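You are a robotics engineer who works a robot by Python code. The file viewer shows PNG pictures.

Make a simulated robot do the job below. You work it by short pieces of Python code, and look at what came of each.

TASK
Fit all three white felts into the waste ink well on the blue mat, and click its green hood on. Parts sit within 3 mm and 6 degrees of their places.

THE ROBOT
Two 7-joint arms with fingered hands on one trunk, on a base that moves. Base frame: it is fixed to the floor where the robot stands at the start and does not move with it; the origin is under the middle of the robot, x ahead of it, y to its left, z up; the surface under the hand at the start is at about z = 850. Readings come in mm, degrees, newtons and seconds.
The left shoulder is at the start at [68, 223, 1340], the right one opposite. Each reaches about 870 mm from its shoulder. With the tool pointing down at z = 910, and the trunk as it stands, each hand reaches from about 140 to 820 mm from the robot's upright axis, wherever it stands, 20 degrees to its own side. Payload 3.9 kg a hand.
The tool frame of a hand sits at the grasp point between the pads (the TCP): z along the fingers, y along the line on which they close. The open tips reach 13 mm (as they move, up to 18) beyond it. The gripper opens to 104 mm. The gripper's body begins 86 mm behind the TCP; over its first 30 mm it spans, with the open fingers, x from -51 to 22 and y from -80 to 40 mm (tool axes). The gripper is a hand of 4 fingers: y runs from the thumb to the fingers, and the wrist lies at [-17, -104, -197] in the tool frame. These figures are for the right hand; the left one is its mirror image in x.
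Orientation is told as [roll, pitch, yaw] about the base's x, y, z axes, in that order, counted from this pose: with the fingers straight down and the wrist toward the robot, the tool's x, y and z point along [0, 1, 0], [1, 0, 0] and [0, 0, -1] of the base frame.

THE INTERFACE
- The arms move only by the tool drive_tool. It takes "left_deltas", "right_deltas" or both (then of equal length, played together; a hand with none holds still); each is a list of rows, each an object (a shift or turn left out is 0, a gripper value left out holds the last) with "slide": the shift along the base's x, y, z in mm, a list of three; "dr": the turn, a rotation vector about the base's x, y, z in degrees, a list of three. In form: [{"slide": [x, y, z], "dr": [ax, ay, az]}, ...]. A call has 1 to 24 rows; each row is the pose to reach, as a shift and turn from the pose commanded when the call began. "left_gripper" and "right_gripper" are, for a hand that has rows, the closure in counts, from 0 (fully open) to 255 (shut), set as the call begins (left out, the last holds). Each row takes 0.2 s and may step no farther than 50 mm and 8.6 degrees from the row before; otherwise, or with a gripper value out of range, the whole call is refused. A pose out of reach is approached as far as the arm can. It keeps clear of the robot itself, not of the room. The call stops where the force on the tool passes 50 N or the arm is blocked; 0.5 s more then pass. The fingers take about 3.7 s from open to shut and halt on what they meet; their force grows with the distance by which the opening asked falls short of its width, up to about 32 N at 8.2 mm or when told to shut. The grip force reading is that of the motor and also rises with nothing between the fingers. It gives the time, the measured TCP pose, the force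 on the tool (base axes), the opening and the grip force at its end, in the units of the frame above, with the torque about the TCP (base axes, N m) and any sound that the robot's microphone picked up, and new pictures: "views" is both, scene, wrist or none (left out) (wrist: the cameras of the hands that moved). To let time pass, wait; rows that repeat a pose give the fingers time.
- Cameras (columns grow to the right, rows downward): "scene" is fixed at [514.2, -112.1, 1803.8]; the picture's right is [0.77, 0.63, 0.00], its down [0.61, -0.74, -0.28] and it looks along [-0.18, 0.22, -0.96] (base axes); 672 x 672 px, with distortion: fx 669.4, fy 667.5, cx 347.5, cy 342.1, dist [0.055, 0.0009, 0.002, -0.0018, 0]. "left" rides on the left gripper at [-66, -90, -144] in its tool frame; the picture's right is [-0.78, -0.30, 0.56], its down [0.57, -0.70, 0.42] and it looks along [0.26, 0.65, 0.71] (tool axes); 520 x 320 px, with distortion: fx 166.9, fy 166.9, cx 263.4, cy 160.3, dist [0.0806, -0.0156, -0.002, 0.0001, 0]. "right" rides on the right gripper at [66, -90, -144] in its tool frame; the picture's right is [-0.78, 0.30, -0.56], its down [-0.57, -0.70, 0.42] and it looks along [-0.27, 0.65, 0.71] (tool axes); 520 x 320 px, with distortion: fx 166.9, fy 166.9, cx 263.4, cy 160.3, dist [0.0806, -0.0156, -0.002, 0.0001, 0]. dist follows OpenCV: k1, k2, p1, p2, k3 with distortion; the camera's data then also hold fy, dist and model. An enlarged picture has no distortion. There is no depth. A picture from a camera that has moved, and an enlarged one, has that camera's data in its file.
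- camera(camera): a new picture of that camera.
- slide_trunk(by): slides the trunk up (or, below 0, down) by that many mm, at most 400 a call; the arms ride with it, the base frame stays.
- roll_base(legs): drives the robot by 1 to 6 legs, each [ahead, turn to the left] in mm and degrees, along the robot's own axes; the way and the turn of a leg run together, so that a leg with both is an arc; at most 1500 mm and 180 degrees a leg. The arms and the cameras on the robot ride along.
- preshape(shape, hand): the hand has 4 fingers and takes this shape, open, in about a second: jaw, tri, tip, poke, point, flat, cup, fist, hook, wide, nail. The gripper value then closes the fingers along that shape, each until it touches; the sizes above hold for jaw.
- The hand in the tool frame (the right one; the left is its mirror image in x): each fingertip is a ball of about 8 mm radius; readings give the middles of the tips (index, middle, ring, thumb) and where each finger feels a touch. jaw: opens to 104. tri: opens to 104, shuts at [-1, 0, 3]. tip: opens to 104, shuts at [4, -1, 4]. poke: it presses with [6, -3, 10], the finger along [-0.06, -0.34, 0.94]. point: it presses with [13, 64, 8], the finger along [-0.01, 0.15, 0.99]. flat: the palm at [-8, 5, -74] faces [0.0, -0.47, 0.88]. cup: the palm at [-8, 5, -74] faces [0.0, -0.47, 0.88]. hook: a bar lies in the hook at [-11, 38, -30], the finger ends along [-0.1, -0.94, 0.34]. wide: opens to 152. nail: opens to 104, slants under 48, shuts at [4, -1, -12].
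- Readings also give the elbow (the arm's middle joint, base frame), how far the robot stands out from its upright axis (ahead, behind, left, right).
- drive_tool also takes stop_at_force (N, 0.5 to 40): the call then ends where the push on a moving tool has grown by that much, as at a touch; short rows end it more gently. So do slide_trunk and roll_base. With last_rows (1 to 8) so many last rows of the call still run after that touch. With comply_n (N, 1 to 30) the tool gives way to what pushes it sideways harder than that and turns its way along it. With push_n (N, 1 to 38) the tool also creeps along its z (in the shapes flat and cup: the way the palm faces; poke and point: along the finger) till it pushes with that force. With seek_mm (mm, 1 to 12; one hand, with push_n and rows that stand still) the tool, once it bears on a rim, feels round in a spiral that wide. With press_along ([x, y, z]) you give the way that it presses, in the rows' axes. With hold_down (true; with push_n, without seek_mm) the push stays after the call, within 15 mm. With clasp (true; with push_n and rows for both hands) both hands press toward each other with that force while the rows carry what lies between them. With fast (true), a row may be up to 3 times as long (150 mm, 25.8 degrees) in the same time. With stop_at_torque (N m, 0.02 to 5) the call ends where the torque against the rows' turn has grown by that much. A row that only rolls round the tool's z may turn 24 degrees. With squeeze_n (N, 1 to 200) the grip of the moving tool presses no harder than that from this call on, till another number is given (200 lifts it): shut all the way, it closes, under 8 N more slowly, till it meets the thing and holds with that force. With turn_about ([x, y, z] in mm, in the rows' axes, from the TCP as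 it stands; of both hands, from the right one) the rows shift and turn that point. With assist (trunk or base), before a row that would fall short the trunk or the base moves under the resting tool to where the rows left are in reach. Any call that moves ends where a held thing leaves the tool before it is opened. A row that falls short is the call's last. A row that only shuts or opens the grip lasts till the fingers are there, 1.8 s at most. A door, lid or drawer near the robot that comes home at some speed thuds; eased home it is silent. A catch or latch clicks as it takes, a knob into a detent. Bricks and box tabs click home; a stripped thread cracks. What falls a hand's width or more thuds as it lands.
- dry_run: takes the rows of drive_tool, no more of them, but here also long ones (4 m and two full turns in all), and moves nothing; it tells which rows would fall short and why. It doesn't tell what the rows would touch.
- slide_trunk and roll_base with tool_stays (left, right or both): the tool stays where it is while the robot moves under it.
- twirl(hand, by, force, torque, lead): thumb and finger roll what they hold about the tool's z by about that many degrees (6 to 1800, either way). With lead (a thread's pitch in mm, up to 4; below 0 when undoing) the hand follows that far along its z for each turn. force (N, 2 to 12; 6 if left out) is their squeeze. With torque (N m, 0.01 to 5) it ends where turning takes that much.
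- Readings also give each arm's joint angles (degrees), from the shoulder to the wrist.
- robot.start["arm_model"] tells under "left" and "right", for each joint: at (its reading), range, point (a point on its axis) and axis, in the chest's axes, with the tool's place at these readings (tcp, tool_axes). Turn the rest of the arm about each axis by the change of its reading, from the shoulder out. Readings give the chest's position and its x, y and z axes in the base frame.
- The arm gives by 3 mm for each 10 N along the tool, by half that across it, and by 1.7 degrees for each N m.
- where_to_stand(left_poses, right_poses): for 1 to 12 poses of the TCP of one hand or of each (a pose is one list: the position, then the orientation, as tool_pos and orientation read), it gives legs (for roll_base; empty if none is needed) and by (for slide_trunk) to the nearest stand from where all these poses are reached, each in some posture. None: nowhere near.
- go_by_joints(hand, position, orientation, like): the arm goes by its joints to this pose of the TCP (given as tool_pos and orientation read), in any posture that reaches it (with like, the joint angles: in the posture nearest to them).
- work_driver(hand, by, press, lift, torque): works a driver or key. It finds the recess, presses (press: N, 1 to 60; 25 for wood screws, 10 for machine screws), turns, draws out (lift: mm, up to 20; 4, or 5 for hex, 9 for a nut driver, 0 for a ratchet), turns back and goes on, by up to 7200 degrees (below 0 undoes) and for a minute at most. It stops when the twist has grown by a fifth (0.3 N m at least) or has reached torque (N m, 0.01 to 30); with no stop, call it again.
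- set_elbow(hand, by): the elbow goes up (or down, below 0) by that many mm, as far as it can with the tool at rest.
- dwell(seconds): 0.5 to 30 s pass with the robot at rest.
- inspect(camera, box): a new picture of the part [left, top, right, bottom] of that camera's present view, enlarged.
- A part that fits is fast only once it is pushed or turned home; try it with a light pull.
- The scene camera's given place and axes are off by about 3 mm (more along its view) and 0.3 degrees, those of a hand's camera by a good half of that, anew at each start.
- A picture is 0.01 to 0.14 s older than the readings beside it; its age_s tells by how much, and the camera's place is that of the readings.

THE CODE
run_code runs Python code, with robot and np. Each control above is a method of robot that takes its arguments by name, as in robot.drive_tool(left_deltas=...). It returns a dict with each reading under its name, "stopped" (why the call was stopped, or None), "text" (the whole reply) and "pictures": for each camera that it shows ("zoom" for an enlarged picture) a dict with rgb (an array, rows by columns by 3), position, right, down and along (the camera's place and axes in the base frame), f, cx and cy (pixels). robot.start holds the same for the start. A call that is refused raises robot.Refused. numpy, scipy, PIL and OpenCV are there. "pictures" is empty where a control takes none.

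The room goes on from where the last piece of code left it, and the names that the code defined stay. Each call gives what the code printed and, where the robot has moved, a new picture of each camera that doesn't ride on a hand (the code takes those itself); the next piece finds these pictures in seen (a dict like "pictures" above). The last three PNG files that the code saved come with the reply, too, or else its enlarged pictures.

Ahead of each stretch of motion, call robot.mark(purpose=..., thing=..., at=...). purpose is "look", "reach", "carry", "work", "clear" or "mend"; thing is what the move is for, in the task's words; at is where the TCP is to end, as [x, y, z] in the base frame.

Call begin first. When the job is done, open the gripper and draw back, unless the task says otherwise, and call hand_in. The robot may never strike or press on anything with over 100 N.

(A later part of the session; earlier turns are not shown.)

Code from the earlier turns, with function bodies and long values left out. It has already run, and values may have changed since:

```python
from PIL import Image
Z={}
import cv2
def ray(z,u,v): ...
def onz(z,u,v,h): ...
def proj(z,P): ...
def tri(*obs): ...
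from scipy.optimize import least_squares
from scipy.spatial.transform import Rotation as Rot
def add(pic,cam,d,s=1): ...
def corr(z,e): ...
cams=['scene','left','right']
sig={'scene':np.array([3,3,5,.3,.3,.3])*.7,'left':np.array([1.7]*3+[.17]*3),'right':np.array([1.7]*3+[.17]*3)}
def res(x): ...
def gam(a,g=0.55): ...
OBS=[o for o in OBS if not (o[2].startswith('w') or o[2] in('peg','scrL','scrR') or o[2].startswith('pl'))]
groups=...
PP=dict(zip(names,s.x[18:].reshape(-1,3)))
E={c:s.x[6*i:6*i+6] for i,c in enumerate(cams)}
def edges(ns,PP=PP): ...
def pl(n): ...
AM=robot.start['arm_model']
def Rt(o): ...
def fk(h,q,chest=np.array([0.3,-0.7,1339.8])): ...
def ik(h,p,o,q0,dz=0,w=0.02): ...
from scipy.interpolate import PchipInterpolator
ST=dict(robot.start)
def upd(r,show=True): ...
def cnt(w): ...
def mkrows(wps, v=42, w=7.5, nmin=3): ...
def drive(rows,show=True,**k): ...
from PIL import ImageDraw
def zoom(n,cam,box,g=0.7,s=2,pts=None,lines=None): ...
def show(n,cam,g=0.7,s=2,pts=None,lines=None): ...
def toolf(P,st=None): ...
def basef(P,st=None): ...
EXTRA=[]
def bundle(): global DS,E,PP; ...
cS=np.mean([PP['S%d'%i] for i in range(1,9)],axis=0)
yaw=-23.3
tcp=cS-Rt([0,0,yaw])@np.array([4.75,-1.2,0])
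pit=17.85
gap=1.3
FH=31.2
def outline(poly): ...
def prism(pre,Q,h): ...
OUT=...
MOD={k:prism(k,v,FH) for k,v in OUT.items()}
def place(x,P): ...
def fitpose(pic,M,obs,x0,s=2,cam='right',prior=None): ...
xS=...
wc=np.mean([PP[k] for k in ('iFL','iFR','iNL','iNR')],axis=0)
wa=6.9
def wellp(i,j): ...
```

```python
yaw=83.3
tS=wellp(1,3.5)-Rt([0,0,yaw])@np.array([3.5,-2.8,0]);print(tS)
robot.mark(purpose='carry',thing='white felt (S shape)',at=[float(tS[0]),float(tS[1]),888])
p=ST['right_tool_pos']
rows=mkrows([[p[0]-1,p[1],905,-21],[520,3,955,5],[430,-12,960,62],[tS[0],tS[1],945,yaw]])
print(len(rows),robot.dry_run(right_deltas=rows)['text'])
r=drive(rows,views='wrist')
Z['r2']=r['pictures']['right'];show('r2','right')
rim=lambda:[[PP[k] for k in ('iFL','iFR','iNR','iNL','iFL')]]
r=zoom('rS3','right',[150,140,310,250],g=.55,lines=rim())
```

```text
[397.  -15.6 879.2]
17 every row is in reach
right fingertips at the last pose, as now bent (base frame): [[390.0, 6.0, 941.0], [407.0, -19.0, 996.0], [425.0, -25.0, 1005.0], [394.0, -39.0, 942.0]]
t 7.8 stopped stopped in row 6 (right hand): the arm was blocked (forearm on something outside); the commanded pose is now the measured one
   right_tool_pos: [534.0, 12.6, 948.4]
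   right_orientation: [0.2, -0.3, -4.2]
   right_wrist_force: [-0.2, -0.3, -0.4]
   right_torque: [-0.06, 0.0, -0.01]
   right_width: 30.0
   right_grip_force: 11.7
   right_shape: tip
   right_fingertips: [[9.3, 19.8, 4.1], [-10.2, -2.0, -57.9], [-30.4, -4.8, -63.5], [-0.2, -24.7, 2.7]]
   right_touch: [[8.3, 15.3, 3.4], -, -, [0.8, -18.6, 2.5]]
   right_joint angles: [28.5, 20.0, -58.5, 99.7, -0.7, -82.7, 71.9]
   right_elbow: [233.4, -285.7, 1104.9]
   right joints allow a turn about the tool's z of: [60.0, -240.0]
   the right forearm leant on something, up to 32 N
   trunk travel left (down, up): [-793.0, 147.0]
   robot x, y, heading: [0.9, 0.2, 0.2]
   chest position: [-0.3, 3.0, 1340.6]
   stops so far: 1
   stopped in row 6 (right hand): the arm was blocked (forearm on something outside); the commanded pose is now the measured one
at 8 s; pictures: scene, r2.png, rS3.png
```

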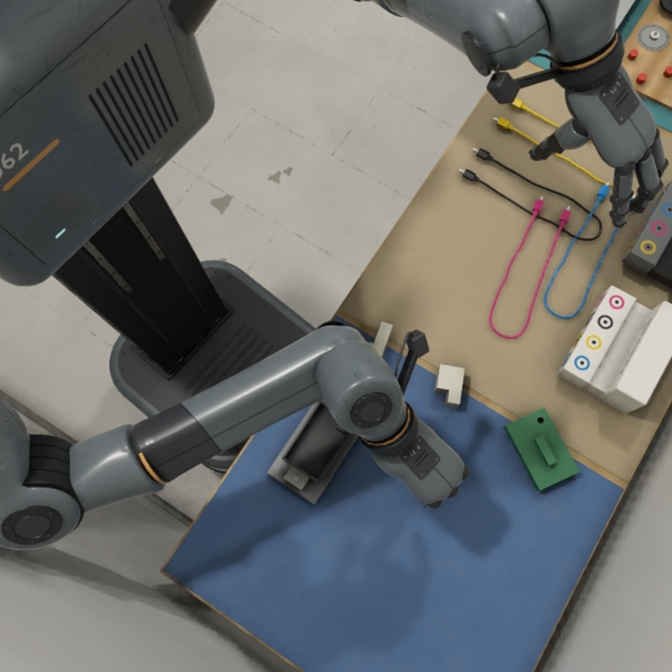

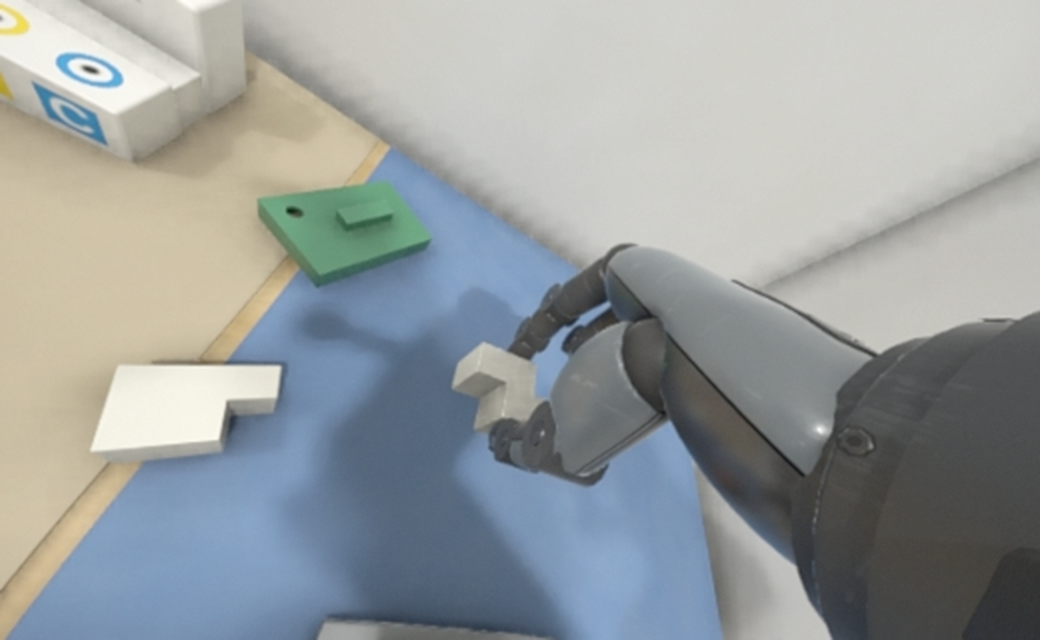

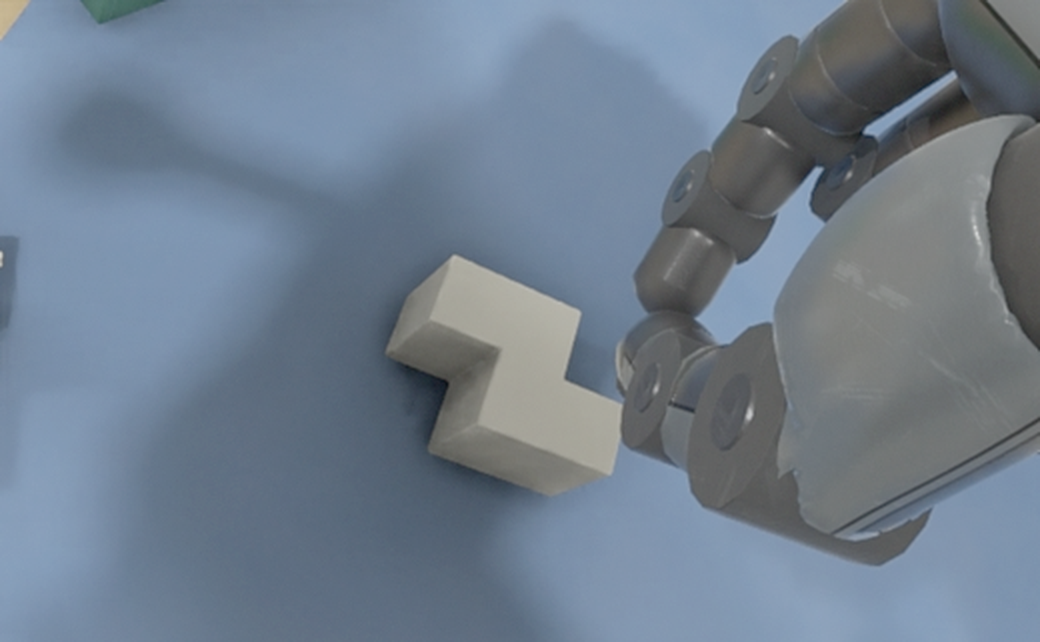

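```python
im=Image.fromarray(gam(Z['r2']['rgb'],.7)).crop((195,160,305,240)).resize((1100,800),Image.BICUBIC);d=ImageDraw.Draw(im)
Sh=Rot.from_euler('z',-4.2+13.6,degrees=True).apply(np.array(list(MOD['S'].values())))+basef([3.4,-3.9,-4.1])
for u,v in (proj(corr(Z['r2'],E['right']),Sh)+.5-[195,160])*10:d.ellipse([u-3,v-3,u+3,v+3],fill='red')
im.save('a.png')
r=robot.camera(camera='right');Z['r3']=r['pictures']['right'];show('r3','right');print(r['text'],Z['r3']['position'],Z['r2']['position'])
r=zoom('sc1','scene',[0,372,300,672],g=.8,s=1.5)
```

```text
taken [ 447.1   83.  1091.8] [ 446.8   83.2 1091.8]
at 9 s; pictures: a.png, r3.png, sc1.png
```

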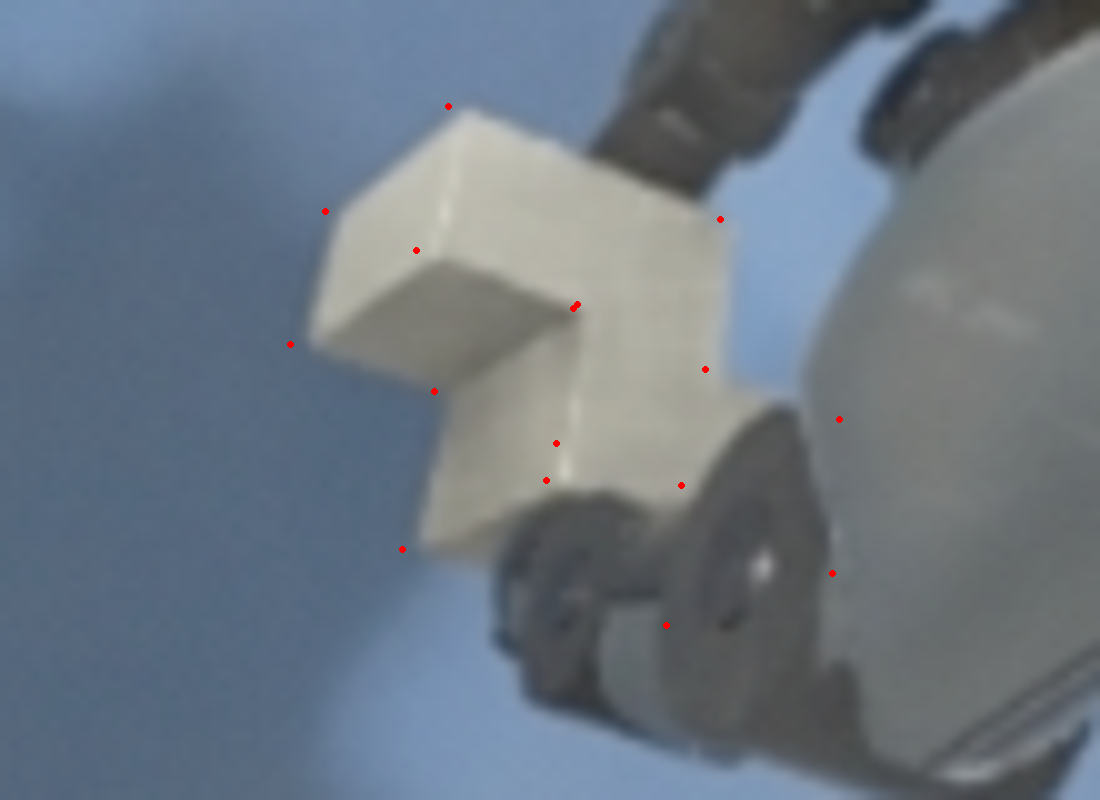

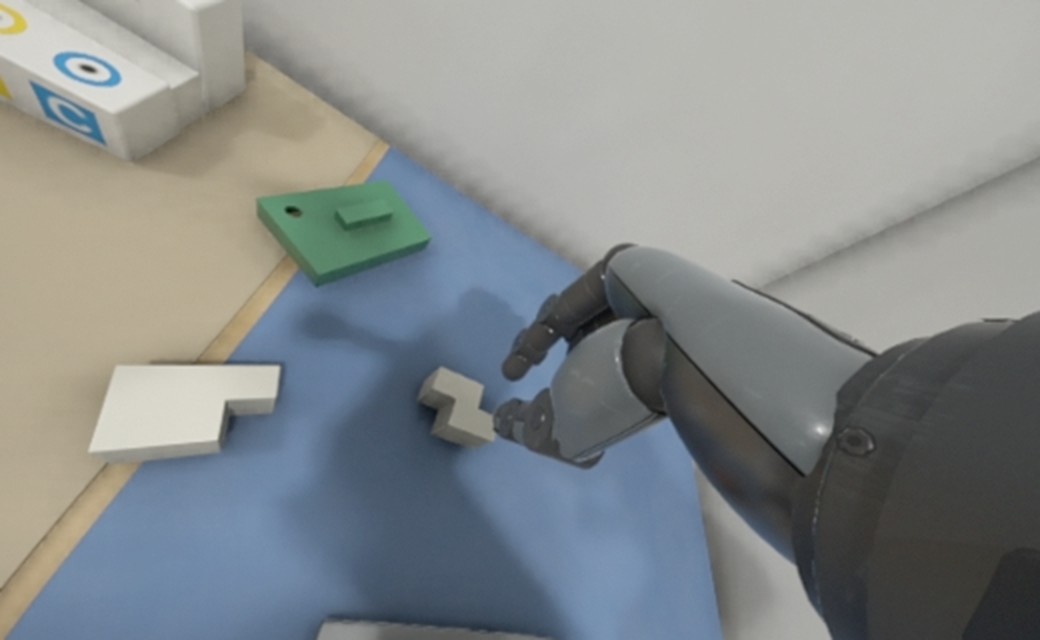

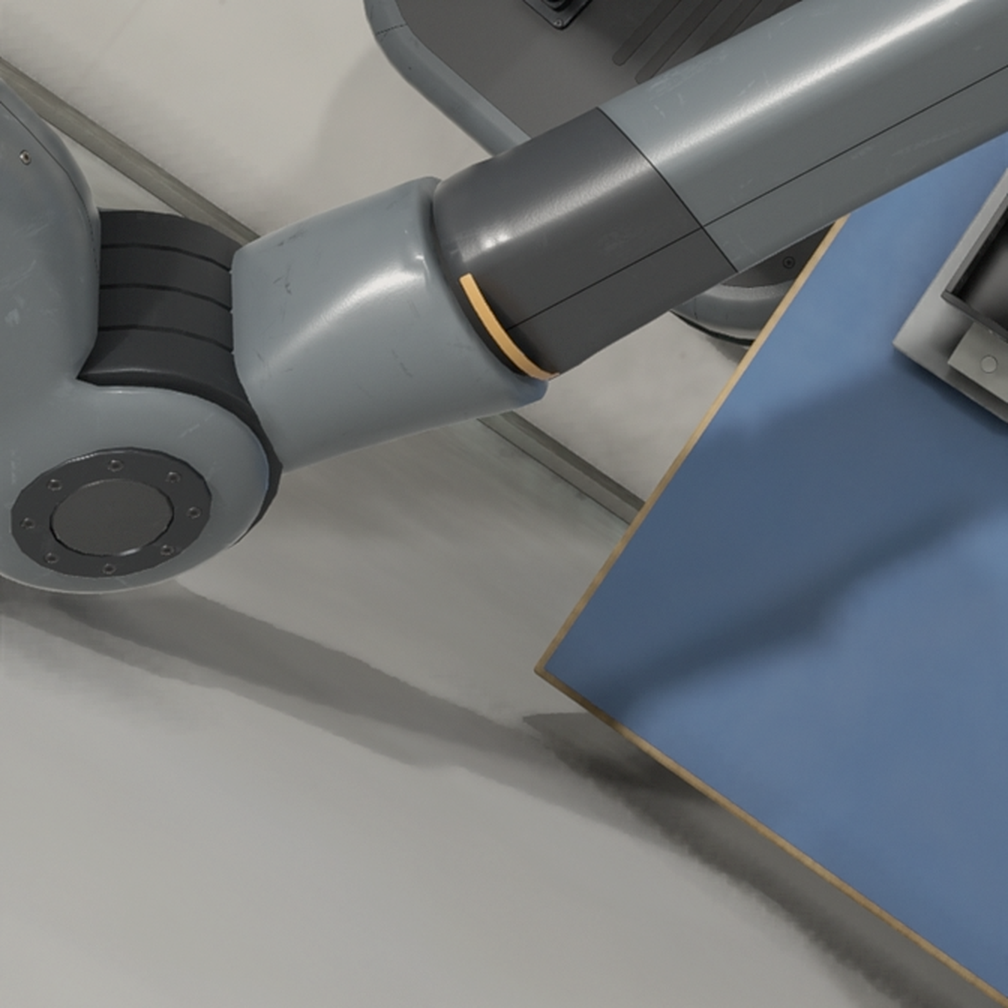

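```python
robot.mark(purpose='mend',thing='white felt (S shape)',at=[535,15,878])
r=upd(robot.dwell(seconds=0.5))
r=zoom('rS4','right',[195,160,305,240],g=.6)
zs=corr(robot.start['pictures']['scene'],E['scene'])
print(onz(zs,161,571,850),onz(zs,290,668,850),onz(zs,536,668,850),onz(zs,627,487,850))
zc=corr(Z['sc1'],E['scene'])
print(onz(zc,0,58/1.5,0),onz(zc,642/1.5,500/1.5,0))
```

```text
t 9.2 stopped None
   right_tool_pos: [534.1, 12.4, 948.4]
   right_orientation: [0.3, -0.4, -4.4]
   right_wrist_force: [-0.2, -0.5, 0.5]
   right_mean force: [-0.17, 0.01, -0.15]
   right_torque: [0.02, 0.0, 0.01]
   right_width: 0.0
   right_grip_force: 9.8
   right_shape: tip
   right_fingertips: [[6.8, 3.3, 3.8], [-11.3, -3.4, -46.0], [-30.1, -7.1, -53.7], [-0.1, -7.2, 2.7]]
   right_joint angles: [28.5, 20.0, -58.5, 99.6, -0.7, -82.7, 71.9]
   right_elbow: [233.4, -285.7, 1104.9]
   the right forearm leant on something, up to 6 N
   trunk travel left (down, up): [-793.0, 147.0]
   robot x, y, heading: [0.9, 0.2, 0.2]
   chest position: [-0.1, 3.1, 1340.6]
   stops so far: 1
[ 340.8 -308.8  850. ] [ 551.2 -288.4  850. ] [793.9 -87.6 850. ] [762.2 178.8 850. ]
[-477.7 -416.6    0. ] [ 163.4 -340.2    0. ]
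at 9 s; pictures: scene, rS4.png
```

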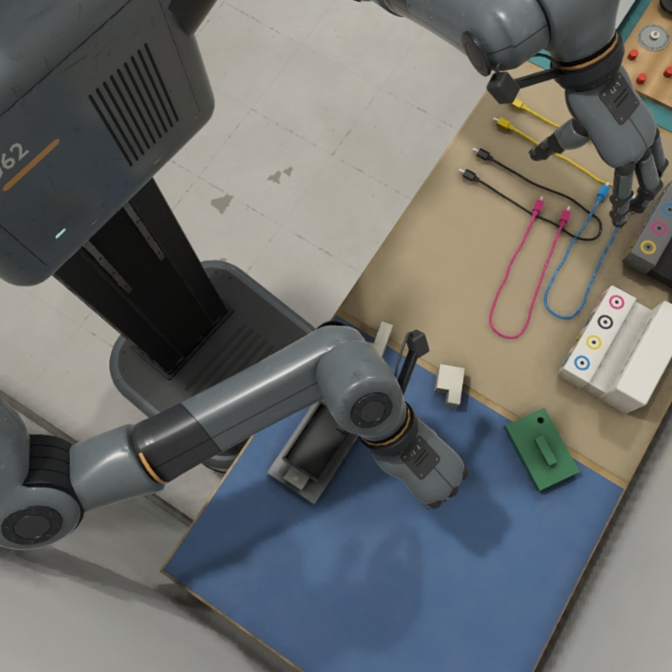

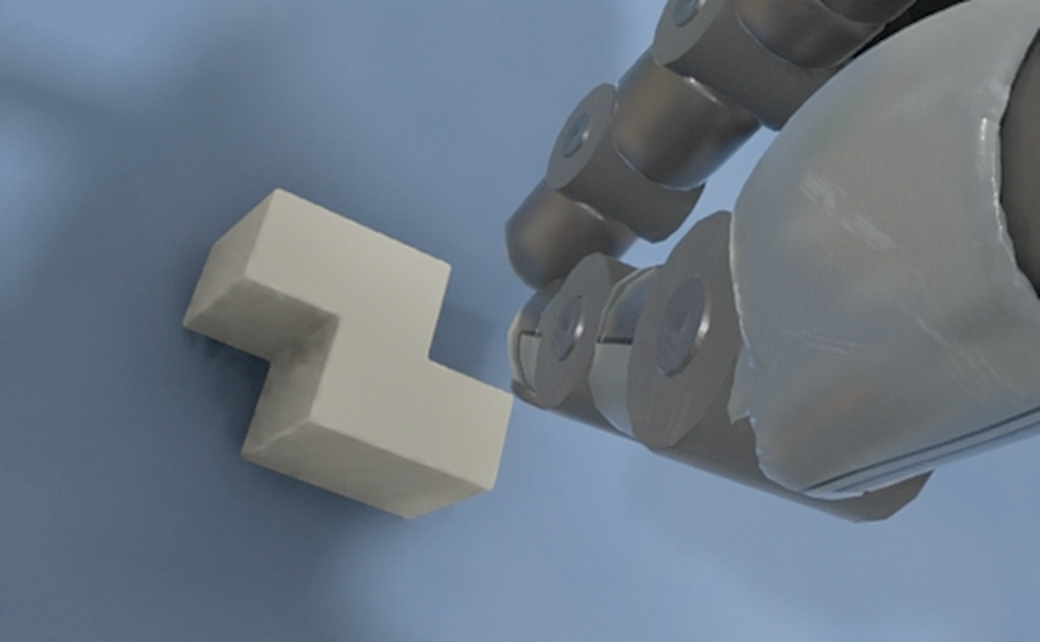

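```python
def nrm(z,u,v):
    o,d=ray(z,u,v);c=np.array([z['right'],z['down'],z['along']])@d;return c[:2]/c[2]*170
for k,a,b in [('S4',(449,88),(465,108)),('S3',(424,208),(440,258)),('S2',(547,255),(585,312)),('S5',(668,182),(733,222)),('S3b',(321,280),(308,348)),('S1b',(413,445),(420,548))]:
    print(k,nrm(Z['rS2'],a[0]/2-.25,a[1]/2-.25),nrm(Z['r2'],b[0]/10+194.5,b[1]/10+159.5))
obs=dict(S4=(277,188),S3=(245,276),S2=(338,314),S1=(308,420),S5=(451,266),S6=(429,358),S7=(514,396),S8=(492,490),S3b=(182,324),S2b=(270,361),S1b=(241,456),S8b=(408,520))
xS=fitpose('rS4',MOD['S'],obs,[535,15,880.6,0,0,9])
xS=fitpose('rS4',MOD['S'],obs,[535,15,880.8,0,0,9],prior=[50,50,.2,.1,.1,50])
print('held at',basef([3.4,-3,-3]))
print({k:Z[k].get('age_s') for k in ('r2','rS3','r3')},Z['rS2']['cx'],Z['rS2']['f'])
```

```text
S4 [-22.2  10.6] [-22.8  10.2]
S3 [-25.3  25.6] [-25.3  25.4]
S2 [-10.   31.5] [-10.6  30.9]
S5 [ 5.2 22.4] [ 4.5 21.8]
S3b [-38.2  34.6] [-38.6  34.4]
S1b [-26.7  55.3] [-27.2  54.6]
fit [541.4  15.6 882.8   0.1  -0.2   4.7] rms px 0.72 sd [0.3 0.2 0.7 0.3 0.3 0.2]
fit [542.2  15.1 881.    0.    0.    4.5] rms px 0.82 sd [0.1 0.1 0.2 0.1 0.1 0.2]
held at [531.3  16.  951.4]
{'r2': 0.114, 'rS3': 0.11, 'r3': 0.109} 313.1 679.8
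at 9 s; pictures: none, as the robot has not moved
```

```python
r=robot.dry_run(right_deltas=[dict(slide=[0,0,-20])]);print(r.keys(),r['text'])
rgR=np.array(AM['right']['range'])
def jac(q,ch):
    m=AM['right'];R=np.eye(3);t=np.zeros(3);A=[];Pt=[]
    for i in range(7):
        a=np.array(m['axis'][i]);a=a/np.linalg.norm(a);p=np.array(m['point'][i])
        Pt.append(R@p+t+ch);A.append(R@a)
        Ri=cv2.Rodrigues(a*np.radians(q[i]-m['at'][i]))[0];t=R@(p-Ri@p)+t;R=R@Ri
    P=R@np.array(m['tcp'])+t+ch;A=np.array(A);Pt=np.array(Pt)
    return P,R@np.array(m['tool_axes']).T,np.r_[np.cross(A,P-Pt).T,200*A.T],Pt
def track(q,wps,base=(0,0,0),dz=0,k=0.0,qn=None):
    ch=np.array([0.3,-0.7,1340.+dz]);Rb=Rot.from_euler('z',base[2],degrees=True).as_matrix();out=[];q=np.array(q,float)
    wps=np.array(wps,float)
    for a,b in zip(wps[:-1],wps[1:]):
        n=int(max(np.linalg.norm(b[:3]-a[:3])/25,abs(b[3]-a[3])/6))+1;cl=1e9;er=0
        for s in np.linspace(0,1,n+1)[1:]:
            x=a+(b-a)*s;pg=Rb.T@(x[:3]-[base[0],base[1],0]);Rg=Rb.T@Rt([0,0,x[3]])
            for it in range(4):
                P,R,J,Pt=jac(q,ch);e=np.r_[pg-P,200*cv2.Rodrigues(Rg@R.T)[0].ravel()]
                act=np.ones(7,bool)
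                for _ in range(3):
                    Ja=J*act;Ji=Ja.T@np.linalg.inv(Ja@Ja.T+25*np.eye(6));dq=np.degrees(Ji@e)
                    if it==0 and k:dq+=act*((np.eye(7)-Ji@Ja)@(k*(qn-q)))
                    bad=((q+dq<rgR[:,0])|(q+dq>rgR[:,1]))&act
                    if not bad.any():break
                    act&=~bad
                q=np.clip(q+dq,rgR[:,0],rgR[:,1])
            el=Rb@Pt[3]+[base[0],base[1],0];cl=min(cl,el[1]-(-286+(el[0]-233)*.119));er=max(er,np.linalg.norm(e))
        out.append((q.copy(),el,cl,er))
    return out
q0=np.array(AM['right']['at']);q0[5]=-114.9
hist=[[481.6,-154.5,1165.6,0],[545,-12,990,-20],[554,11.6,924,-22.2],[560.7,12.3,879.2,-23],[560,12,905,-21],[534,12.6,948.4,-4.2]]
for k in (0,0.03):
  for o in track(q0,hist,k=k,qn=rgR.mean(1)):print(k,*o)
```

```text
dict_keys(['stopped', 'text', 'every row is in reach', 'right fingertips at the last pose, as now bent (base frame)', 'pictures']) every row is in reach
right fingertips at the last pose, as now bent (base frame): [[539.0, 16.0, 925.0], [530.0, -1.0, 974.0], [524.0, -20.0, 982.0], [527.0, 10.0, 926.0]]
0 [ 18.   -2.1 -39.2  94.9 -23.3 -92.   60.6] [ 180.7 -188.2 1071.9] 46.245064256952645 1.442427303756736e-06
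0 [ 18.9  -4.1 -41.6  81.3 -25.  -83.7  69.8] [ 182.6 -177.  1074.4] 107.00778602257097 1.7626604735949379e-06
0 [ 19.7  -4.3 -42.3  72.7 -25.3 -77.4  74.7] [ 186.  -175.2 1076. ] 115.29175598825017 2.5881584285833783e-06
0 [ 19.4  -3.6 -41.8  77.9 -24.3 -80.1  70.4] [ 185.3 -178.7 1075.1] 113.00362132066365 4.6202152804885796e-07
0 [ 15.1   2.2 -43.4  94.8 -17.3 -80.6  52.6] [ 167.8 -209.6 1065.4] 84.1615961477703 2.7824151276716473e-06
0.03 [ 18.2  -1.7 -39.4  95.  -22.9 -92.2  61. ] [ 181.8 -189.8 1072.1] 45.02875447571952 1.3402827805263875e-06
0.03 [ 18.8  -4.1 -41.6  81.3 -25.1 -83.7  69.7] [ 182.4 -176.7 1074.3] 105.9183945653603 1.7477187670525294e-06
0.03 [ 19.5  -4.6 -42.   72.6 -25.7 -77.2  74.4] [ 184.9 -173.8 1075.9] 116.21313204698856 2.563728339911931e-06
0.03 [ 19.   -4.3 -41.1  77.7 -25.1 -79.8  69.8] [ 183.2 -175.7 1074.8] 116.19743821652708 4.88461456093235e-07
0.03 [ 14.3   0.9 -42.4  94.6 -18.4 -80.3  51.4] [ 163.8 -204.1 1064.4] 90.16941392720281 2.8007885773706043e-06
at 9 s; pictures: scene
```

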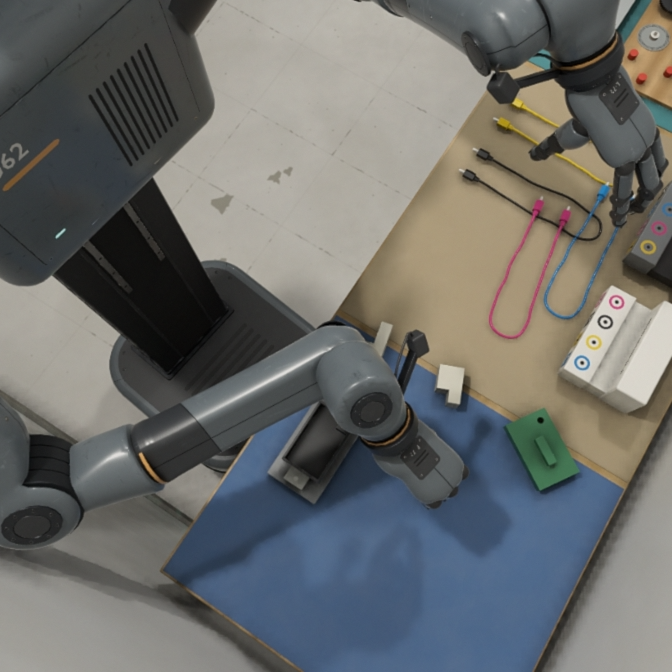

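```python
r=zoom('sc2','scene',[90,240,350,500],g=.6,s=1.5)
zs=corr(robot.start['pictures']['scene'],E['scene'])
for h in (100,200,300):
    print(h,[onz(zs,u,v,h)[:2] for u,v in [(110,365),(122,335),(205,262),(225,261),(318,335),(150,425),(215,470)]])
print('table edge',onz(zs,337,312,850),onz(zs,530,62,850))
def swivel(q,h='right'):
    _,_,p=fk(h,q);S,El,Wr=p[1],p[3],p[5];n=(Wr-S)/np.linalg.norm(Wr-S);d=np.array([0,0,-1.]);d-=n*(d@n);d/=np.linalg.norm(d);e=El-S
    return np.degrees(np.arctan2(e@np.cross(d,n),e@d))
for q in ([18.5,8.2,-18.3,135,-1.1,-115,24.3],[31.2,11.3,-58.2,85.6,-5,-88.4,85.8],[30.8,9.2,-59.8,76.9,-6.4,-82.1,89],[28.5,20,-58.5,99.7,-0.7,-82.7,71.9]):print(swivel(q))
print(swivel(AM['left']['at'],'left'))
qc=ST['right_joint angles']
for base in [(-40,210,7),(-40,210,20),(0,210,7)]:
    Rb=Rot.from_euler('z',base[2],degrees=True);p=Rb.apply(ST['right_tool_pos'])+[base[0],base[1],0]
    wp=[[*p,-4+base[2]],[542,12,878,-8],[397,-16,950,83],[397,-16,888,83],[483,138,930,17],[483,138,878,17],[388,-55,950,175],[388,-55,888,175],[362,100,930,7],[362,100,878,7],[400,-80,940,-3],[643,142,920,50],[643,142,877,50],[396,-44,950,-5]]
    print(base)
    for w,o in zip(wp[1:],track(qc,wp,base)):print(w,o[0],o[1],round(o[2]),round(o[3],1),round(swivel(o[0])))
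```

```text
100 [array([-251.9, -178. ]), array([-286. ,  -99.9]), array([-259.3,  192.6]), array([-219. ,  229.4]), array([115.6, 227.6]), array([ -61. , -226.4]), array([ 144., -206.])]
200 [array([-207. , -174.3]), array([-239.2, -100.8]), array([-214. ,  174.5]), array([-176.1,  209.1]), array([138.9, 207.4]), array([ -27.3, -219.9]), array([ 165.6, -200.7])]
300 [array([-162.2, -170.7]), array([-192.3, -101.8]), array([-168.8,  156.4]), array([-133.2,  188.9]), array([162.2, 187.3]), array([   6.3, -213.4]), array([ 187.3, -195.4])]
table edge [289.  122.5 850. ] [257.7 666.9 850. ]
9.268424847098855
33.25206811642081
32.88204868730271
37.501135361922216
-42.29060840422977
(-40, 210, 7)
[542, 12, 878, -8] [ 11.4  47.2 -42.7 100.5   7.5 -59.1  69. ] [ 157.  -188.5 1138.1] 107 0.0 59
[397, -16, 950, 83] [ 31.1  93.6 -61.9 122.7 113.5 -34.  -60.7] [ 161.9 -276.3 1354.4] 18 0.0 113
[397, -16, 888, 83] [ 28.7  85.  -65.5 114.9 109.  -31.3 -63.4] [ 175.2 -269.7 1311.5] 19 0.0 112
[483, 138, 930, 17] [ 18.3  50.1 -53.9 116.2  11.8 -61.3  59. ] [ 184.1 -190.1 1154.6] 24 0.0 60
[483, 138, 878, 17] [ 16.6  46.3 -56.5 107.9   6.7 -54.9  60.2] [ 176.  -177.5 1138. ] 106 0.0 58
[388, -55, 950, 175] [  54.1   75.7  -77.6  107.3  109.5  -87.7 -130.1] [ 248.5 -229.7 1322.9] 46 0.0 107
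[388, -55, 888, 175] [  50.4   68.7  -80.5   99.4  105.   -83.4 -133. ] [ 259.3 -214.5 1288.6] 58 0.0 108
[362, 100, 930, 7] [ -1.3  57.9 -55.2 133.9  -7.9 -68.7  74.7] [  96.1 -232.5 1165.1] 18 0.0 56
[362, 100, 878, 7] [ -2.1  54.2 -58.  124.5 -12.8 -62.4  77. ] [  89.6 -221.3 1150. ] 73 0.0 55
[400, -80, 940, -3] [-19.9  87.4 -31.8 130.3   3.2 -43.6  89.3] [  70.5 -292.6 1310.4] 13 0.0 100
[643, 142, 920, 50] [ 52.3  46.  -69.   76.9  73.2 -34.9  -3.3] [ 307.9 -127.  1233.9] 14 0.0 85
[643, 142, 877, 50] [ 50.8  41.  -70.2  69.3  74.8 -31.4  -8. ] [ 307.5 -108.  1214.9] 159 0.0 84
[396, -44, 950, -5] [-10.6  86.1 -40.6 134.7   2.9 -52.6  92.3] [  87.9 -289.8 1299.2] 13 0.0 95
(-40, 210, 20)
[542, 12, 878, -8] [ -6.9  58.9 -31.  108.5   6.7 -55.9  78.3] [ 180.5 -203.5 1176.3] 89 0.0 72
[397, -16, 950, 83] [  1.4 110.1 -60.3 116.3  -8.1  25.2  54.2] [ 212.9 -234.7 1415.4] 37 0.0 133
[397, -16, 888, 83] [  2.2  97.5 -62.7 106.5 -16.2  24.   56.4] [ 217.9 -243.1 1352.3] 45 0.0 127
[483, 138, 930, 17] [ 23.1  78.2 -68.9 125.3   7.5 -51.8  89.1] [ 273.  -203.6 1271.8] 45 0.0 92
[483, 138, 878, 17] [ 20.6  71.5 -70.8 116.3   1.1 -48.6  91. ] [ 270.3 -192.3 1237.7] 81 0.0 89
[388, -55, 950, 175] [  82.2   89.8 -131.5   96.   -53.5   69.7   20.3] [ 309.  -180.3 1403.9] 64 0.0 132
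[388, -55, 888, 175] [  73.6   80.6 -131.2   88.4  -48.5   62.7   16.2] [ 336.4 -158.7 1369.3] 103 0.0 138
[362, 100, 930, 7] [-32.6  46.3 -30.8 137.7 -15.7 -64.3  63.9] [  45.3 -198.8 1158.2] 33 1.0 45
[362, 100, 878, 7] [-31.6  43.3 -33.4 128.1 -20.  -57.5  66.6] [  41.7 -187.5 1146.4] 113 0.0 43
[400, -80, 940, -3] [-55.5  58.9   1.6 133.2   3.9 -43.5  67.3] [  12.5 -248.7 1265.6] 64 0.0 86
[643, 142, 920, 50] [ 31.2  61.3 -50.3  90.   65.8 -36.5   1.2] [ 315.  -143.1 1224.1] 45 0.0 82
[643, 142, 877, 50] [ 30.7  56.6 -52.4  83.4  65.4 -32.8  -2. ] [ 315.  -127.9 1204.7] 140 0.0 82
[396, -44, 950, -5] [-52.5  64.9  -4.  137.   -1.3 -50.3  78.7] [  41.  -257.4 1274. ] 45 0.0 86
(0, 210, 7)
[542, 12, 878, -8] [  5.6  50.1 -42.8 107.6   3.8 -60.3  72.3] [ 170.2 -204.  1142.1] 89 0.0 60
[397, -16, 950, 83] [ 36.9  99.7 -72.7 130.1 113.8 -27.5 -61.5] [ 190.1 -277.6 1382.1] 10 0.0 120
[397, -16, 888, 83] [ 33.7  90.5 -76.3 122.1 108.8 -23.9 -63.1] [ 209.2 -273.9 1338.4] 13 0.0 120
[483, 138, 930, 17] [ 13.7  52.2 -55.2 122.4   6.8 -63.1  62.2] [ 202.8 -202.2 1154.6] 15 0.0 59
[483, 138, 878, 17] [ 12.   48.5 -57.9 113.8   1.6 -56.7  63.6] [ 194.3 -190.3 1138.5] 91 0.0 58
[388, -55, 950, 175] [  58.8   81.2  -86.4  116.3  110.4  -81.3 -128.3] [ 276.9 -239.5 1347.9] 32 0.0 112
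[388, -55, 888, 175] [  54.4   73.8  -89.2  108.4  106.   -76.6 -130.5] [ 292.1 -225.6 1312.7] 45 0.0 113
[362, 100, 930, 7] [ -7.4  58.7 -57.1 137.5 -15.  -69.5  76.4] [ 109.  -238.  1168.3] 9 0.0 52
[362, 100, 878, 7] [ -7.8  55.2 -59.5 127.9 -19.4 -63.1  79.2] [ 103.4 -227.2 1154.1] 66 0.0 50
[400, -80, 940, -3] [-30.5  92.4 -28.1 133.9  -6.3 -42.1  99.2] [ 100.1 -294.6 1339.6] 7 0.0 107
[643, 142, 920, 50] [ 49.2  52.  -71.1  88.7  64.1 -33.3   7.7] [ 331.1 -156.6 1237.4] 7 0.0 86
[643, 142, 877, 50] [ 47.4  47.5 -72.8  81.9  63.8 -29.4   5.1] [ 330.9 -141.  1217.7] 125 0.0 86
[396, -44, 950, -5] [-21.5  88.6 -36.2 138.8  -4.6 -52.2  97.1] [ 107.  -293.3 1315.4] 8 0.0 98
at 9 s; pictures: sc2.png
```

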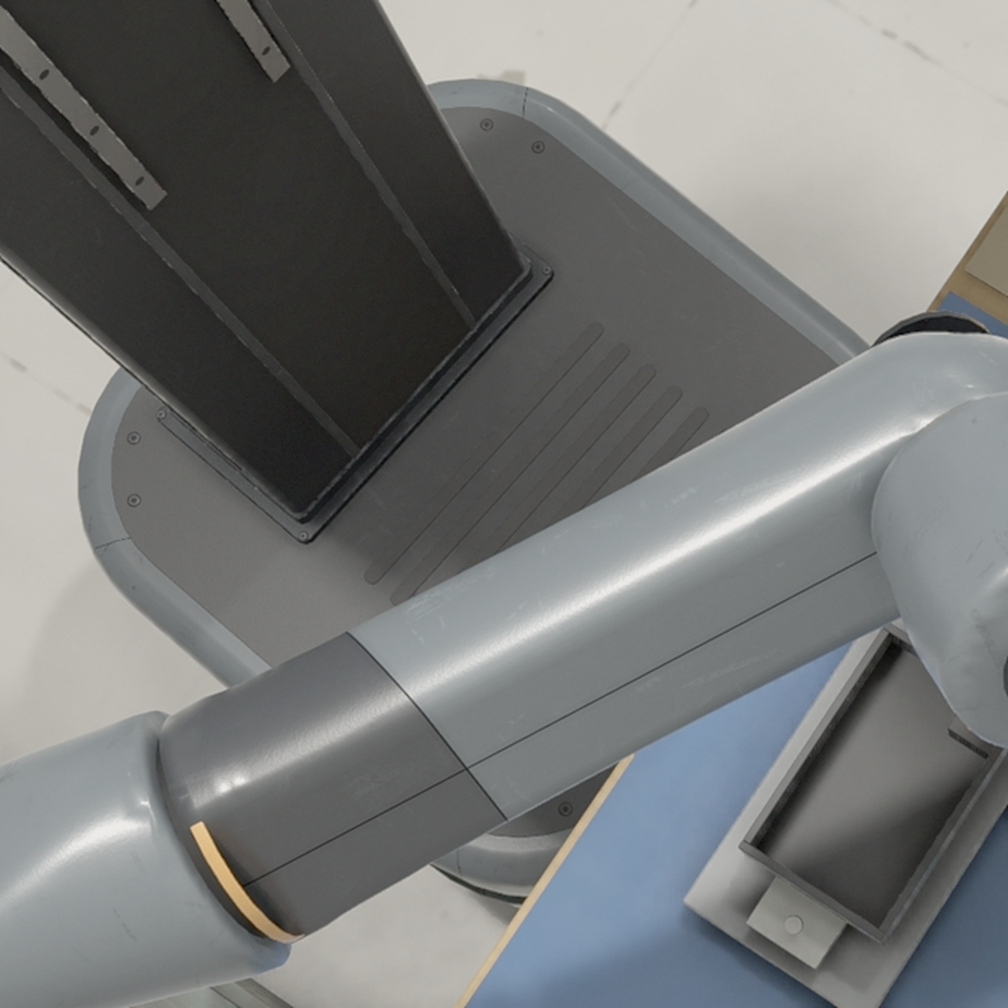

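```python
robot.mark(purpose='mend',thing='white felt (S shape): stand clear of the wall',at=[490,315,948])
r=upd(robot.roll_base(legs=[[-190,20],[50,50],[220,0],[50,-63]]))
print(ST['left_tool_pos'])
```

```text
t 17.3 stopped None
   right_tool_pos: [493.8, 310.9, 948.3]
   right_orientation: [0.2, -0.4, 2.2]
   right_wrist_force: [0.5, -0.1, 1.3]
   right_torque: [-0.02, -0.03, 0.01]
   right_width: 0.0
   right_grip_force: 3.0
   right_shape: tip
   right_fingertips: [[7.0, 3.6, 3.9], [-11.0, -3.1, -52.4], [-29.1, -5.9, -60.4], [-1.8, -6.9, 2.3]]
   right_joint angles: [28.5, 19.8, -58.3, 99.4, -0.8, -82.7, 71.8]
   right_elbow: [228.9, -17.2, 1103.5]
   the right forearm leant on something, up to 6 N
   trunk travel left (down, up): [-793.0, 147.0]
   robot x, y, heading: [-36.2, 238.0, 6.4]
   chest position: [-35.7, 239.6, 1341.0]
   stops so far: 1
[386.8, 640.2, 1122.7]
at 17 s; pictures: scene
```

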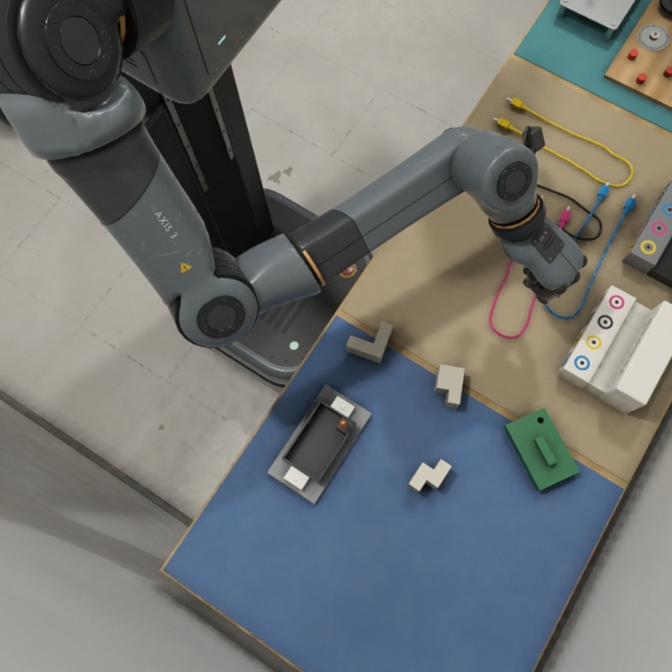

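```python
r=zoom('fS2','scene',[395,440,467,512],g=.9,s=1.5,pts=place(xS,[MOD['S']['S%d'%i] for i in range(1,9)]))
```

```text
at 17 s; pictures: fS2.png
```

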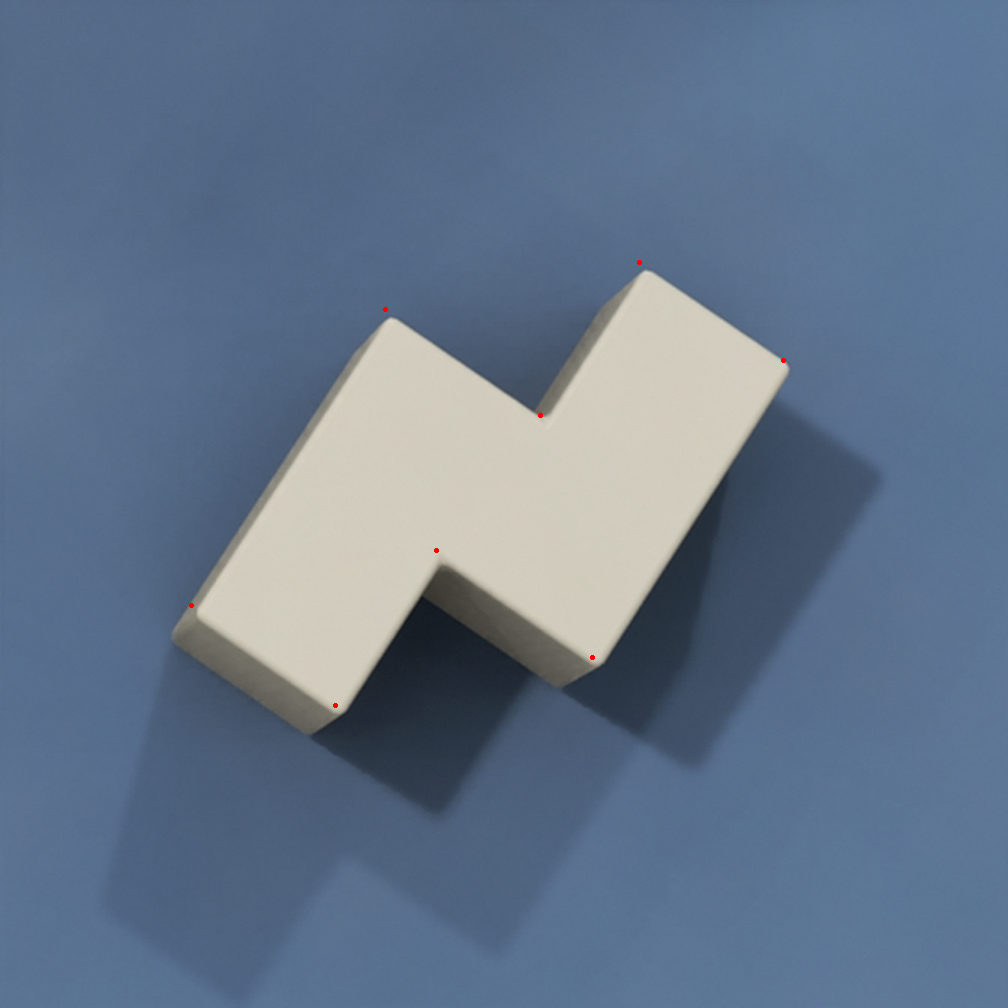

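```python
xS=fitpose('fS2',MOD['S'],dict(S1=(391,315),S2=(547,422),S3=(646,268),S4=(792,367),S5=(599,666),S6=(443,558),S7=(343,714),S8=(196,612)),[542,15,880.7,0,0,4.5],s=1.5,cam='scene',prior=[50,50,.01,.01,.01,50])
CMD={'p':np.array(ST['right_tool_pos']),'o':np.array(ST['right_orientation'])}
def plan(wps,v=42,w=7.5,nmin=2,tilt=(0,0)):
    p0,o0=CMD['p'],CMD['o']
    Wp=np.array([list(p0)+[o0[2]]]+[list(x) for x in wps],float)
    d=np.maximum(np.maximum(np.linalg.norm(np.diff(Wp[:,:3],axis=0),axis=1)/v,np.abs(np.diff(Wp[:,3]))/w),1e-3)
    s=np.r_[0,np.cumsum(d)];f=PchipInterpolator(s,Wp)
    for n in range(max(nmin,int(np.ceil(s[-1]))),80):
        vel=np.minimum(1,np.minimum(np.arange(1,n+1),np.arange(n,0,-1))/2.5);u=np.r_[0,np.cumsum(vel)]/vel.sum()
        Q=f(u*s[-1]);D=np.diff(Q,axis=0)
        if np.linalg.norm(D[:,:3],axis=1).max()<=v*1.1 and np.abs(D[:,3]).max()<=w*1.1:break
    return [(q[:3],np.r_[o0[:2]+(np.array(tilt)-o0[:2])*t,q[3]]) for q,t in zip(Q[1:],u[1:])]
def torows(path):
    return [dict(slide=[float(x) for x in p-CMD['p']],dr=[float(x) for x in Rot.from_matrix(Rt(o)@Rt(CMD['o']).T).as_rotvec(degrees=True)]) for p,o in path]
def run(path,show=True,**k):
    r=drive(torows(path),show,**k)
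    if r['stopped']:
        o=np.array(ST['right_orientation']);o[2]+=360*(o[2]<-120);CMD.update(p=np.array(ST['right_tool_pos']),o=o)
    else: CMD.update(p=np.array(path[-1][0]),o=np.array(path[-1][1]))
    print('CMD',CMD['p'],CMD['o']);return r
def dry(path): print(len(path),robot.dry_run(right_deltas=torows(path))['text'].split('\nright fingertips')[0])
yaw=xS[5]-12.5
tcp=xS[:3]-Rt([0,0,yaw])@np.array([4.2,-2.0,0]);tcp[2]=876;print(tcp)
robot.mark(purpose='reach',thing='white felt (S shape)',at=[float(x) for x in tcp])
pa=plan([[528,90,950,-5],[tcp[0],tcp[1],912,yaw]]);dry(pa)
r=run(pa,right_gripper=cnt(54))
top=lambda k,x:place(x,[MOD[k][k+str(i+1)] for i in range(len(OUT[k]))])
r=zoom('rS5','right',[195,160,305,240],g=.6,pts=top('S',xS))
```

```text
fit [543.1  15.  880.7   0.   -0.    4.6] rms px 0.79 sd [0.  0.  0.  0.  0.  0.1]
[544.5  10.5 876. ]
9 every row is in reach
t 19.6 stopped None
   right_tool_pos: [543.6, 9.3, 912.3]
   right_orientation: [-0.2, 0.1, -7.6]
   right_wrist_force: [0.1, 0.6, -0.2]
   right_torque: [0.0, -0.01, 0.01]
   right_width: 54.7
   right_grip_force: 0.1
   right_shape: tip
   right_fingertips: [[9.8, 33.5, 5.6], [-10.8, -2.9, -46.2], [-29.9, -7.0, -54.5], [0.0, -37.1, 1.7]]
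   right_joint angles: [8.0, 50.3, -35.4, 105.9, 12.5, -61.0, 62.5]
   right_elbow: [146.2, -176.8, 1150.1]
   right joints allow a turn about the tool's z of: [160.0, -220.0]
   trunk travel left (down, up): [-793.0, 147.0]
   robot x, y, heading: [-36.2, 238.0, 6.5]
   chest position: [-35.8, 239.6, 1341.3]
   stops so far: 1
CMD [544.5  10.5 912. ] [ 0.   0.  -7.9]
at 20 s; pictures: scene, rS5.png
```

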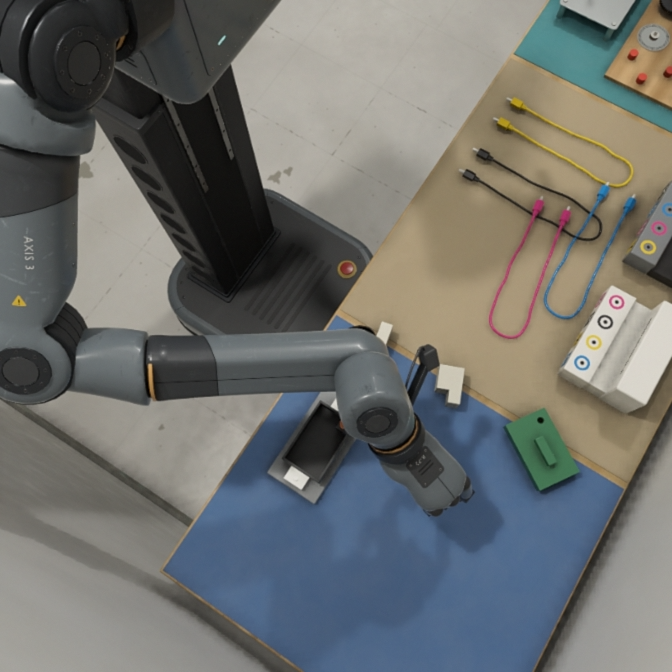

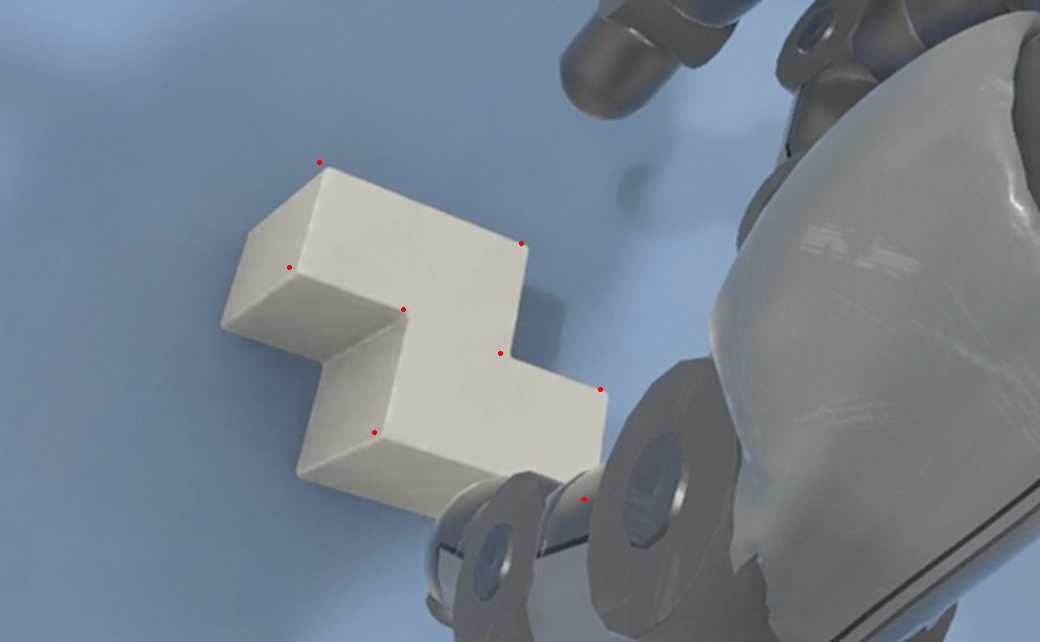

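```python
r=run(plan([[CMD['p'][0]+.5,CMD['p'][1],875.7,yaw]],v=16),show=False)
r=drive([{}],right_gripper=255,squeeze_n=8)
robot.mark(purpose='carry',thing='white felt (S shape)',at=[397,-16,887])
r=run(plan([[CMD['p'][0],CMD['p'][1],882,yaw]],v=8))
r=upd(robot.dwell(seconds=1.5))
r=zoom('rS6','right',[195,160,305,240],g=.6)
```

```text
CMD [545.   10.5 875.7] [ 0.   0.  -7.9]
t 22.6 stopped None
   right_tool_pos: [544.2, 10.7, 875.8]
   right_orientation: [-0.1, 0.2, -7.7]
   right_wrist_force: [0.9, -0.5, 0.5]
   right_mean force: [-0.14, -0.06, -0.06]
   right_torque: [0.01, -0.04, -0.01]
   right_width: 27.8
   right_grip_force: 8.1
   right_shape: tip
   right_fingertips: [[8.3, 18.7, 4.7], [-10.8, -2.9, -50.1], [-29.3, -6.7, -59.8], [-0.7, -27.5, 3.0]]
   right_touch: [[7.4, 13.4, 5.6], -, -, [0.2, -20.7, 3.4]]
   right_joint angles: [8.1, 47.9, -38.2, 100.1, 9.2, -56.4, 64.2]
   right_elbow: [145.2, -169.2, 1138.7]
   right joints allow a turn about the tool's z of: [150.0, -50.0]
   trunk travel left (down, up): [-793.0, 147.0]
   robot x, y, heading: [-36.2, 238.0, 6.5]
   chest position: [-36.0, 239.6, 1340.6]
   stops so far: 1
t 23.5 stopped None
   right_tool_pos: [543.3, 9.6, 881.9]
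   right_orientation: [-0.1, 0.2, -7.7]
   right_wrist_force: [0.2, 0.0, 0.5]
   right_torque: [0.0, 0.04, 0.01]
   right_width: 27.8
   right_grip_force: 7.7
   right_shape: tip
   right_fingertips: [[8.3, 18.7, 4.7], [-11.7, -3.0, -56.8], [-29.8, -4.8, -63.1], [0.6, -26.5, 2.6]]
   right_touch: [[6.9, 13.7, 4.6], -, -, [0.7, -21.5, 3.1]]
   right_joint angles: [8.1, 48.4, -37.8, 101.2, 9.8, -57.2, 63.9]
   right_elbow: [144.1, -167.2, 1139.6]
   right joints allow a turn about the tool's z of: [160.0, -50.0]
   trunk travel left (down, up): [-793.0, 147.0]
   robot x, y, heading: [-36.2, 238.0, 6.5]
   chest position: [-36.0, 239.5, 1340.6]
   stops so far: 1
CMD [545.   10.5 882. ] [ 0.   0.  -7.9]
t 25.0 stopped None
   right_tool_pos: [543.4, 9.9, 881.9]
   right_orientation: [-0.1, 0.2, -7.7]
   right_wrist_force: [-0.9, -0.2, 0.3]
   right_mean force: [0.01, 0.21, -0.06]
   right_torque: [0.01, 0.01, 0.0]
   right_width: 27.8
   right_grip_force: 8.5
   right_shape: tip
   right_fingertips: [[8.3, 18.7, 4.7], [-10.7, -2.1, -57.2], [-30.3, -5.0, -63.8], [0.6, -26.5, 2.6]]
   right_touch: [[6.7, 14.1, 4.9], -, -, [1.7, -20.9, 2.8]]
   right_joint angles: [8.2, 48.4, -37.8, 101.2, 9.7, -57.2, 63.9]
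   right_elbow: [144.1, -167.2, 1139.6]
   trunk travel left (down, up): [-793.0, 147.0]
   robot x, y, heading: [-36.2, 238.0, 6.5]
   chest position: [-36.0, 239.5, 1340.6]
   stops so far: 1
at 25 s; pictures: scene, rS6.png
```

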